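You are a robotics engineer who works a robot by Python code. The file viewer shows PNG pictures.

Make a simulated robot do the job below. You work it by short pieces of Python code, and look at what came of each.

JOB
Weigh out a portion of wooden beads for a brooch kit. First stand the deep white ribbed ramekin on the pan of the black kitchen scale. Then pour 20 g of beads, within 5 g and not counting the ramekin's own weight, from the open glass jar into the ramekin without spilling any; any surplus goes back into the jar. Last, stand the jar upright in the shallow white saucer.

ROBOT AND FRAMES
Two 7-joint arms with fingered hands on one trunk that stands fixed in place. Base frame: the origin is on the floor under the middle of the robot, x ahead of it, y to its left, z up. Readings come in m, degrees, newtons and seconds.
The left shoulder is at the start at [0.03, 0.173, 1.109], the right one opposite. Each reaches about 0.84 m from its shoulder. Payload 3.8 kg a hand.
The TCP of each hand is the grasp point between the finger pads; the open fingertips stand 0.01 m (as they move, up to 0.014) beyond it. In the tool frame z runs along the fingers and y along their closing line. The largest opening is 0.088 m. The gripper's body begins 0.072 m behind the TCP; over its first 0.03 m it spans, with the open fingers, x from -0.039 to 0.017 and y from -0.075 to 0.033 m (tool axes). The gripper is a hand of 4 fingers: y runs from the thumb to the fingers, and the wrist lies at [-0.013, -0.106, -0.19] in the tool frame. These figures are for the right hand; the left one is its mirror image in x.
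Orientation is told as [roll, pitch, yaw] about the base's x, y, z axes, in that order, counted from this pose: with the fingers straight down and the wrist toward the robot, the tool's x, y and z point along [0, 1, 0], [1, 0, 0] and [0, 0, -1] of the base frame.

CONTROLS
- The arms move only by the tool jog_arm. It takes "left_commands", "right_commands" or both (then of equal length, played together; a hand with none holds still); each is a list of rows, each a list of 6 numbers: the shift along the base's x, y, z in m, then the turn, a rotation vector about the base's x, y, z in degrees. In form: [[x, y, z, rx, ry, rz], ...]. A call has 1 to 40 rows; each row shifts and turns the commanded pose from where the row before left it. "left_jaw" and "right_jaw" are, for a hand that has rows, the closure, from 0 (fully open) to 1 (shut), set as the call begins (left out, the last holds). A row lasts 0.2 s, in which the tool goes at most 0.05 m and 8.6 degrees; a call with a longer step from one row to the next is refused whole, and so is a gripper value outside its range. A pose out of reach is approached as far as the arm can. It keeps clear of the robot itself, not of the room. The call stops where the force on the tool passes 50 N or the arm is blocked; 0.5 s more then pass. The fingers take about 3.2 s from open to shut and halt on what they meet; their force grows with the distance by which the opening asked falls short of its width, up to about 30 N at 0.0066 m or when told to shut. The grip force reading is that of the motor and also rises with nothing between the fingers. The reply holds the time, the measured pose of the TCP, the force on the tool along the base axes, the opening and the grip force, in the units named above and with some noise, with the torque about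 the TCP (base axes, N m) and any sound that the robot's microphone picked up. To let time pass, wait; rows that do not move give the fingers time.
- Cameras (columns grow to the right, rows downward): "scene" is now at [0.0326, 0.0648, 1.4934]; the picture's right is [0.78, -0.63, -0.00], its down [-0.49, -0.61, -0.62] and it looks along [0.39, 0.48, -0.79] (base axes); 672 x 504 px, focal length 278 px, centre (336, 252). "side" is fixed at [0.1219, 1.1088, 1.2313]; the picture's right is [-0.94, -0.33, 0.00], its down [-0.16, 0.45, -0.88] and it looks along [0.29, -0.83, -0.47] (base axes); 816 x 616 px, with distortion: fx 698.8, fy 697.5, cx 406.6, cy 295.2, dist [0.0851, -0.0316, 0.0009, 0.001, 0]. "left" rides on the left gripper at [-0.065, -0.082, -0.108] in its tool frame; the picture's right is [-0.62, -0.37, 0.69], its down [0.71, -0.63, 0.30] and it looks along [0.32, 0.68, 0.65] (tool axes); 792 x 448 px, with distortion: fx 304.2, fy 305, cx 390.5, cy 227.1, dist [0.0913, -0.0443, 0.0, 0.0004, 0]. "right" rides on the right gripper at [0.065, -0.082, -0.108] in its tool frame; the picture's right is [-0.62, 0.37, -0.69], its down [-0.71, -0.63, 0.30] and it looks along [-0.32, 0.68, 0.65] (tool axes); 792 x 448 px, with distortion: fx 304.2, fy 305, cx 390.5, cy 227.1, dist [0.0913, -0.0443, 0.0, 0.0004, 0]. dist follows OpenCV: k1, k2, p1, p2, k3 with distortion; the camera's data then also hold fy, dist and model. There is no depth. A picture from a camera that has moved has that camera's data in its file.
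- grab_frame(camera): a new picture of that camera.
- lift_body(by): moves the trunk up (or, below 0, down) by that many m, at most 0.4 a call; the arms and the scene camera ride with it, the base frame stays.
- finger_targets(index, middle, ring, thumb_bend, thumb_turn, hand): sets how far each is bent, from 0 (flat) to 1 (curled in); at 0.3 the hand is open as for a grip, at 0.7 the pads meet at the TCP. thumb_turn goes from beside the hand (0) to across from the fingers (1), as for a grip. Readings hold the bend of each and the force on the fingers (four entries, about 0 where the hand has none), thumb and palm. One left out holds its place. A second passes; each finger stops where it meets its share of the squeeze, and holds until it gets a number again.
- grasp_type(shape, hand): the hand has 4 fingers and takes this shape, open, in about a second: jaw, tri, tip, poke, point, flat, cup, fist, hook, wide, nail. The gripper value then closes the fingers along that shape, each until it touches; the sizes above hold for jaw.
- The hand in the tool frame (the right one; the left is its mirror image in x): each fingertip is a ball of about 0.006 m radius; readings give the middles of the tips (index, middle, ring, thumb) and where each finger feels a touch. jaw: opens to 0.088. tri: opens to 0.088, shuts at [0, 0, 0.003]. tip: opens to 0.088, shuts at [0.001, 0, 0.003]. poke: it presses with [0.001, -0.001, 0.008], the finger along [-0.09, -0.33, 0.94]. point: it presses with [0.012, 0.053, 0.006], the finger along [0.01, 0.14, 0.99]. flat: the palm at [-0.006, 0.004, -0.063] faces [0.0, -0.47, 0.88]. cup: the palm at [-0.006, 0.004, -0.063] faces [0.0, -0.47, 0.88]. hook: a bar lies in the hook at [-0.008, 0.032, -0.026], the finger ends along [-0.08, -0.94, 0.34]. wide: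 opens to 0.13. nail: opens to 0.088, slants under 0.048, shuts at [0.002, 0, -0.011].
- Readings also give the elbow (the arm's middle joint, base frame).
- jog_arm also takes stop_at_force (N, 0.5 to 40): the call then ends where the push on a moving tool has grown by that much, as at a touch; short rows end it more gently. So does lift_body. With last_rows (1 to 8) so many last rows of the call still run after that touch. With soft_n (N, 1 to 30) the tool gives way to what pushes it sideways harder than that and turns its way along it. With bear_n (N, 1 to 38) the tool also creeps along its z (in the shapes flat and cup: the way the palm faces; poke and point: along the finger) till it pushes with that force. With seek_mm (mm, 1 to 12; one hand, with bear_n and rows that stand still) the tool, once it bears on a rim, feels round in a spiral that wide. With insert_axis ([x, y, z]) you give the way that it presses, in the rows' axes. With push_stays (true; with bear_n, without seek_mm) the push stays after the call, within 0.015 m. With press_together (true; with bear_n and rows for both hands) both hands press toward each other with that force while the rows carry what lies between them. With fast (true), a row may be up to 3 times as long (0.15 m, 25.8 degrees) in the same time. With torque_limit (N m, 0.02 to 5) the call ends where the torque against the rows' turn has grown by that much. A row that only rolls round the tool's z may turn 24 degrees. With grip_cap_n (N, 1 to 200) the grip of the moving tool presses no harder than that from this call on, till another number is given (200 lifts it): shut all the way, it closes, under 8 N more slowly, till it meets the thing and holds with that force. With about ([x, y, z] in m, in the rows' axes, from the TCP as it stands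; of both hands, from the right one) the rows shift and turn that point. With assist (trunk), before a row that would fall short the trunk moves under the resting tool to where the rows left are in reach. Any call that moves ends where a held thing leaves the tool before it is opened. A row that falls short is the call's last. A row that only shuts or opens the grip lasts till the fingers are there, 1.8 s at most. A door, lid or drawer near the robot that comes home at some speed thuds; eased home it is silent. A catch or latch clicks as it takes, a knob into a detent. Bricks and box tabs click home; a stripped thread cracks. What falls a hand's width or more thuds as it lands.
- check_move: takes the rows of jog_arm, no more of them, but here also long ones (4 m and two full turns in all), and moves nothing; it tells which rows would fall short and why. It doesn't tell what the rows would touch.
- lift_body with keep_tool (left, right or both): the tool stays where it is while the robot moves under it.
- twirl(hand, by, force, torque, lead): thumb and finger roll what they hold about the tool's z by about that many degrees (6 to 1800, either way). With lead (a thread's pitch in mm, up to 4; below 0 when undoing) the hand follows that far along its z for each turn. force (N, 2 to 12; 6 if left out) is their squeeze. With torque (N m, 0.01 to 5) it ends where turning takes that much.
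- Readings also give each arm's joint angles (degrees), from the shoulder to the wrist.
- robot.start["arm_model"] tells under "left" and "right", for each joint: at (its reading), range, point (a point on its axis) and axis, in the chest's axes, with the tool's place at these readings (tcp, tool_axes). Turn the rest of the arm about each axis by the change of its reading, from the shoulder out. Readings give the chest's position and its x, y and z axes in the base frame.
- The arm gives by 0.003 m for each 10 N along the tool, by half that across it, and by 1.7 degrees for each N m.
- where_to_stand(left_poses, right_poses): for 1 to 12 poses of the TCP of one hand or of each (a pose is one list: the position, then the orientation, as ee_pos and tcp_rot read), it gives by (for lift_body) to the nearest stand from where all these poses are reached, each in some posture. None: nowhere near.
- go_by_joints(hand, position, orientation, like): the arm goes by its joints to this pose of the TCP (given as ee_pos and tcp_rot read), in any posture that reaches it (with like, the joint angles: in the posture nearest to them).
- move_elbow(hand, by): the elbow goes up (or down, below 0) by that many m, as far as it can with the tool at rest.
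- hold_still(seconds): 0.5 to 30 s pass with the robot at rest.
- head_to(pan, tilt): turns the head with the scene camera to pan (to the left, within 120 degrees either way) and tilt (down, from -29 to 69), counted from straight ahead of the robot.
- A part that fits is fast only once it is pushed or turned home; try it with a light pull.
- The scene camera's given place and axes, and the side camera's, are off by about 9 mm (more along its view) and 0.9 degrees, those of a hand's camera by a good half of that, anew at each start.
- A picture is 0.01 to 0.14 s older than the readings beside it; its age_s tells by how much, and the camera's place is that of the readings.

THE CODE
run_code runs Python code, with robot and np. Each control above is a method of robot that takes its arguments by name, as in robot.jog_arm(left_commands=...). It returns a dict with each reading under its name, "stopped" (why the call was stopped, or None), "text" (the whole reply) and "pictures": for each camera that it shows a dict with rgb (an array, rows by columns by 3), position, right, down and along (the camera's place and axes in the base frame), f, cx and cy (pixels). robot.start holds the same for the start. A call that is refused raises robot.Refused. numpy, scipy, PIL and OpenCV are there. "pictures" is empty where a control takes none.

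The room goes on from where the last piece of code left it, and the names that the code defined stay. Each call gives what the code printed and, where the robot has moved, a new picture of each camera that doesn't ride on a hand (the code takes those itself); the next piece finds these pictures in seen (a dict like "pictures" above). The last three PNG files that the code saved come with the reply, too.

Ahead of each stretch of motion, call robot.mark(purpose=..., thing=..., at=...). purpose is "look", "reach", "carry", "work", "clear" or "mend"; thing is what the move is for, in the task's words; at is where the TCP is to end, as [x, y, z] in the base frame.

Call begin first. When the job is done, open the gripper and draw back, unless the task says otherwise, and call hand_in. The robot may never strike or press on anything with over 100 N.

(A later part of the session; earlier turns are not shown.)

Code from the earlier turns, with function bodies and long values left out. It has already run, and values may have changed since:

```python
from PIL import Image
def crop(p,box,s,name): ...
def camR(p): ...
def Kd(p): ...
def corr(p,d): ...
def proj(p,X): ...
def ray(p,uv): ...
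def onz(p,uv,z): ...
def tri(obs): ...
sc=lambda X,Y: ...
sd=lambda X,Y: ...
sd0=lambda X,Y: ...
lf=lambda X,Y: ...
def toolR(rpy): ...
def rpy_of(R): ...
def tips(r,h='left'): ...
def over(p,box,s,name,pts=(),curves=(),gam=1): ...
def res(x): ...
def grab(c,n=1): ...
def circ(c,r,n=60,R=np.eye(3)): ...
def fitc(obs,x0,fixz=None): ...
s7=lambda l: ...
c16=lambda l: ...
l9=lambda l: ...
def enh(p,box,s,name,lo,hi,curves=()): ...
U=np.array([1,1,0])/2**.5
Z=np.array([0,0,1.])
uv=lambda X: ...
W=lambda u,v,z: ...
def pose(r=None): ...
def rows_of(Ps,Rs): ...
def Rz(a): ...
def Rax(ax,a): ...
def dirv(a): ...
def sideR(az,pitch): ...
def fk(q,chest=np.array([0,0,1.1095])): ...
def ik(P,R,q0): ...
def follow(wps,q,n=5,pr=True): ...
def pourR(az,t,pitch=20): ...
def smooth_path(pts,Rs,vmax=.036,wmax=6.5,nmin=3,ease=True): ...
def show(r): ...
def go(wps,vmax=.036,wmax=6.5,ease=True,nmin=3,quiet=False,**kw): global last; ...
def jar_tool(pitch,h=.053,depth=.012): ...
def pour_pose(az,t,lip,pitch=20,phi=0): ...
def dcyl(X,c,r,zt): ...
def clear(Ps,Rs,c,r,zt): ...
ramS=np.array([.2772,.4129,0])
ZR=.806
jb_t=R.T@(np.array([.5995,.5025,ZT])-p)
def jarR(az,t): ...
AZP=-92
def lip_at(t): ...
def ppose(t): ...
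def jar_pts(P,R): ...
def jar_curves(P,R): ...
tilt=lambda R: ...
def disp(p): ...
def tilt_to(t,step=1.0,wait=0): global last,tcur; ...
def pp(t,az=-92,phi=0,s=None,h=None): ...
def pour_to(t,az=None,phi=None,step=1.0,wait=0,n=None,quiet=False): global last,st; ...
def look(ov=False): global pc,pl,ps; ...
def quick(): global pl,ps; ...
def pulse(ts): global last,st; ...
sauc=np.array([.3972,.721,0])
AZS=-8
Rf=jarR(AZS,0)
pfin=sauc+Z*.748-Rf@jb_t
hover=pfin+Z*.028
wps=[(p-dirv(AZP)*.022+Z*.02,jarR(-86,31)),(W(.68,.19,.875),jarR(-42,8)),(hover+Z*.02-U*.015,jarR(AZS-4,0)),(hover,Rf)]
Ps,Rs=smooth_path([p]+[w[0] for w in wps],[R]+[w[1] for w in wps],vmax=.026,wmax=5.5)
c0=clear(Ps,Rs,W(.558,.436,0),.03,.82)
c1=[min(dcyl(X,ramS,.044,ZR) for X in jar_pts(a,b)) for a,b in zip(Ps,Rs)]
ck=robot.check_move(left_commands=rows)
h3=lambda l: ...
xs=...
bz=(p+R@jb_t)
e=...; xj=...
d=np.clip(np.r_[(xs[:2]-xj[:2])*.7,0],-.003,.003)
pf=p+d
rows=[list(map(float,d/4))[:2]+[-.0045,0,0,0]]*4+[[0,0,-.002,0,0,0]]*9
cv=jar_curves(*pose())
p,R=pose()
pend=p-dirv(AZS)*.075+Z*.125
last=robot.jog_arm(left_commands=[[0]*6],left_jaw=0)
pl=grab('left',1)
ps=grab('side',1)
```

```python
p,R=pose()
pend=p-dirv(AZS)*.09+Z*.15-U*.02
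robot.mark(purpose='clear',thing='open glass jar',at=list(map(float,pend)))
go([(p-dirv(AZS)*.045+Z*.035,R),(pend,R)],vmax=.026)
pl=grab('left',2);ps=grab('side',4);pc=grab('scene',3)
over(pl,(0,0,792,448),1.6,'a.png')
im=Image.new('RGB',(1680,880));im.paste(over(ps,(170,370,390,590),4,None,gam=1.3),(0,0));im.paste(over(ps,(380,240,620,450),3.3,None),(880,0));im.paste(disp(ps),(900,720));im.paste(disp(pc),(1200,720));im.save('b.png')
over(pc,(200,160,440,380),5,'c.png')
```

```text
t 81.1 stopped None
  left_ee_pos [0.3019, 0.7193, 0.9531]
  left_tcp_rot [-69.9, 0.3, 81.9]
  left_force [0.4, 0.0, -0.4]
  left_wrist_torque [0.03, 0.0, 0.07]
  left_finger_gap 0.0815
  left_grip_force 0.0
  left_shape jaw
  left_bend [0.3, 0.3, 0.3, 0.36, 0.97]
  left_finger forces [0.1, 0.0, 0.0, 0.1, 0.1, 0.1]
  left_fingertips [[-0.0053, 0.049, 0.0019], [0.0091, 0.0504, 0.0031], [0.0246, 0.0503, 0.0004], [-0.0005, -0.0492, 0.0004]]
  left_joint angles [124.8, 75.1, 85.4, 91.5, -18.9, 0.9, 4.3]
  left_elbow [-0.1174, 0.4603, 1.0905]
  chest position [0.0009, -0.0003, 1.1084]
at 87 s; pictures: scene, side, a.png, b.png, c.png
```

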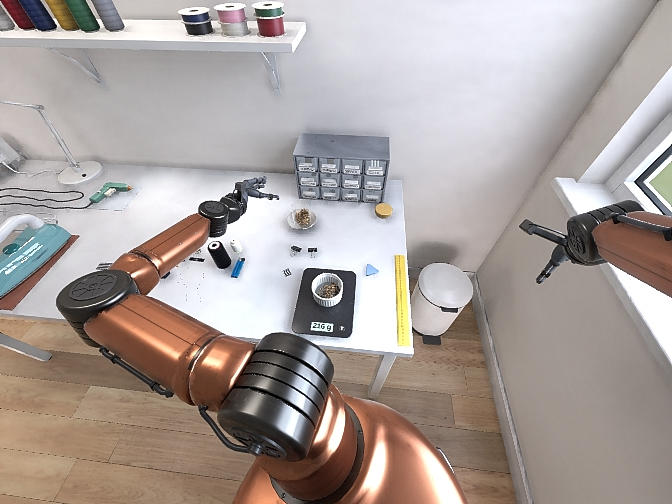

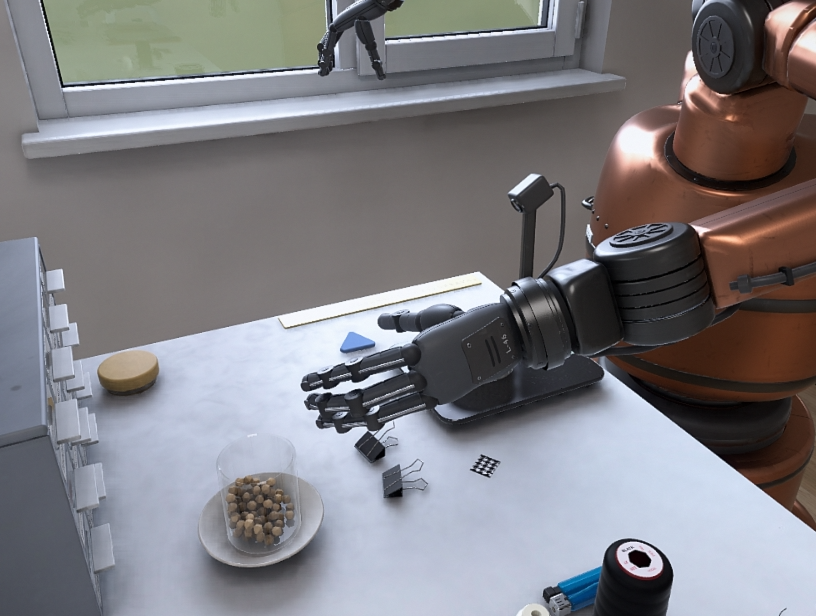

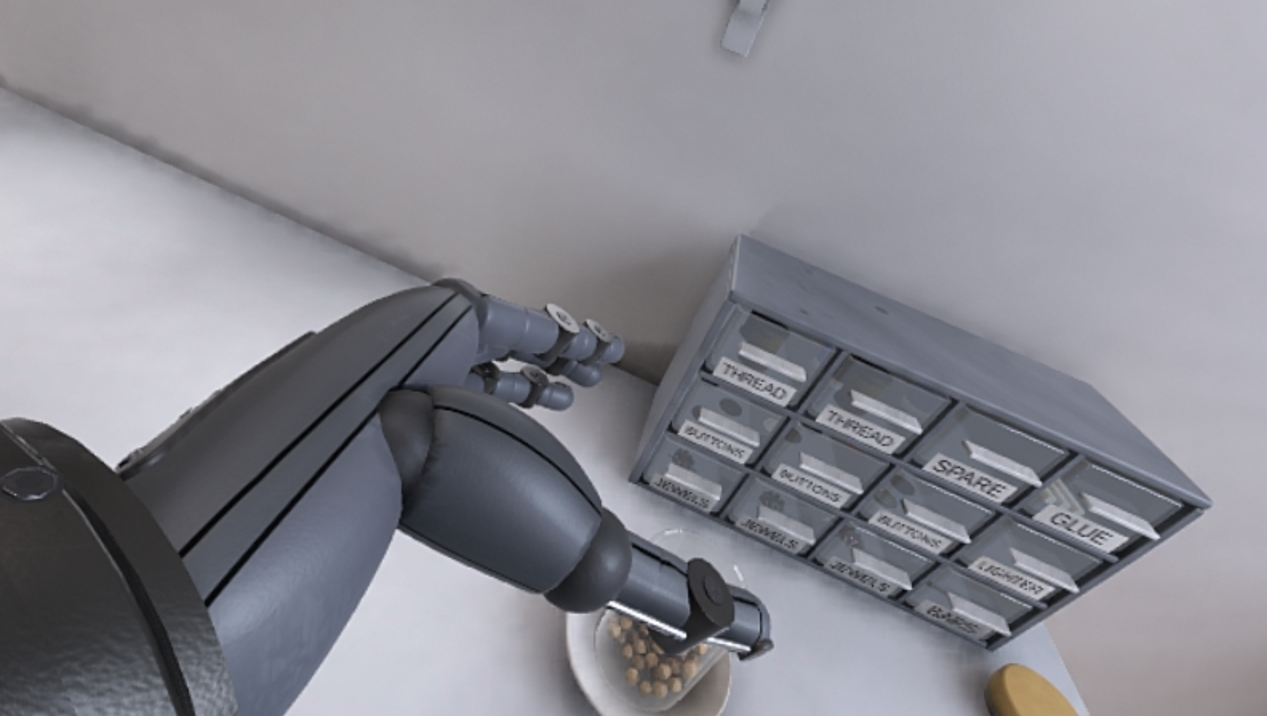

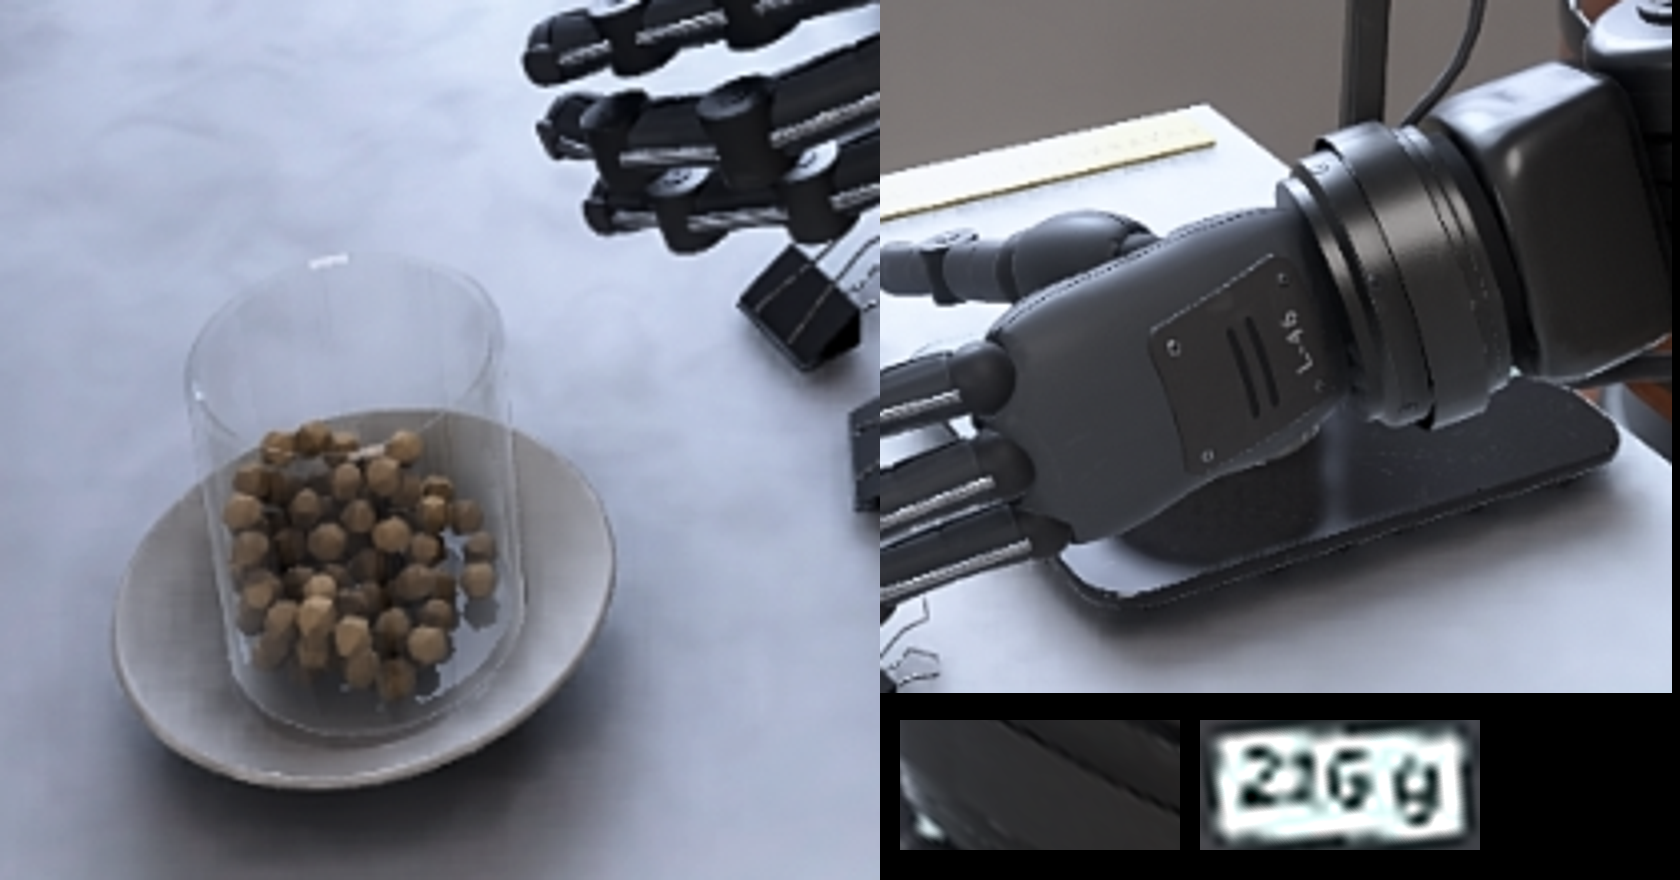

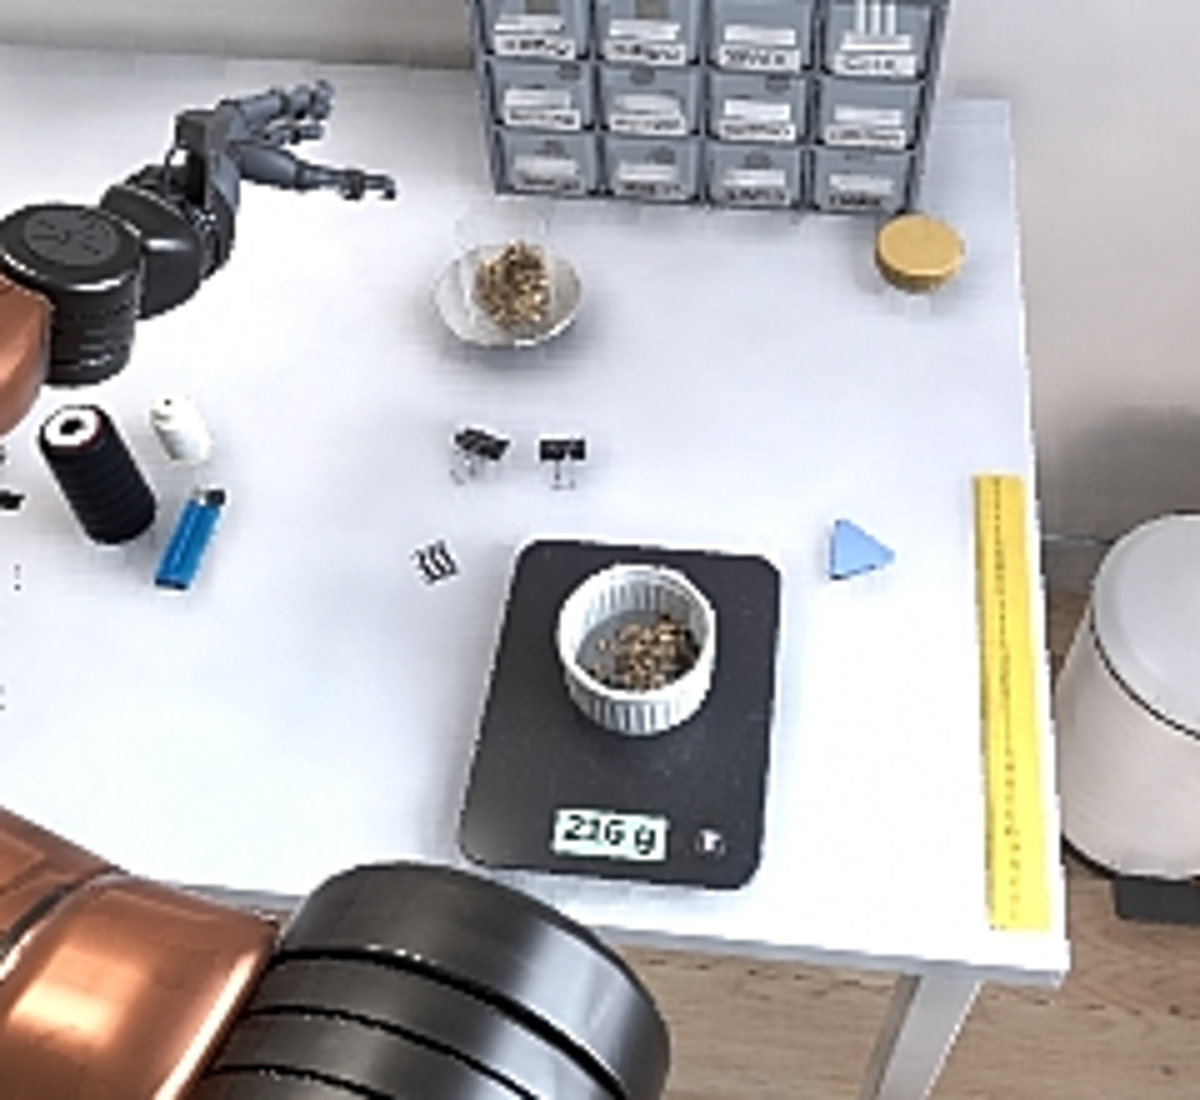

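```python
s4=lambda l:[(170+X/4,370+Y/4) for X,Y in l]
top,e=fitc([(ps,s4([(185,378),(205,325),(245,290),(340,254),(430,258),(490,292),(506,335),(470,410),(220,435)]))],[.397,.721,.827,.032],fixz=.827);print(top,e)
bot,e=fitc([(ps,s4([(232,670),(265,715),(350,738),(440,718),(500,670),(525,605)]))],[.397,.721,.75,.032],fixz=.75);print(bot,e)
print('tilt',np.degrees(np.arctan2(np.linalg.norm(top[:2]-bot[:2]),.077)))
```

```text
[0.3964 0.7176 0.827  0.0331] 0.00028816469134834244
[0.3964 0.7182 0.75   0.0324] 0.00011155416458034151
tilt 0.46217893128216747
at 87 s; pictures: none, as the robot has not moved
```

Request:
hand_in()

```text
Handed in.
```

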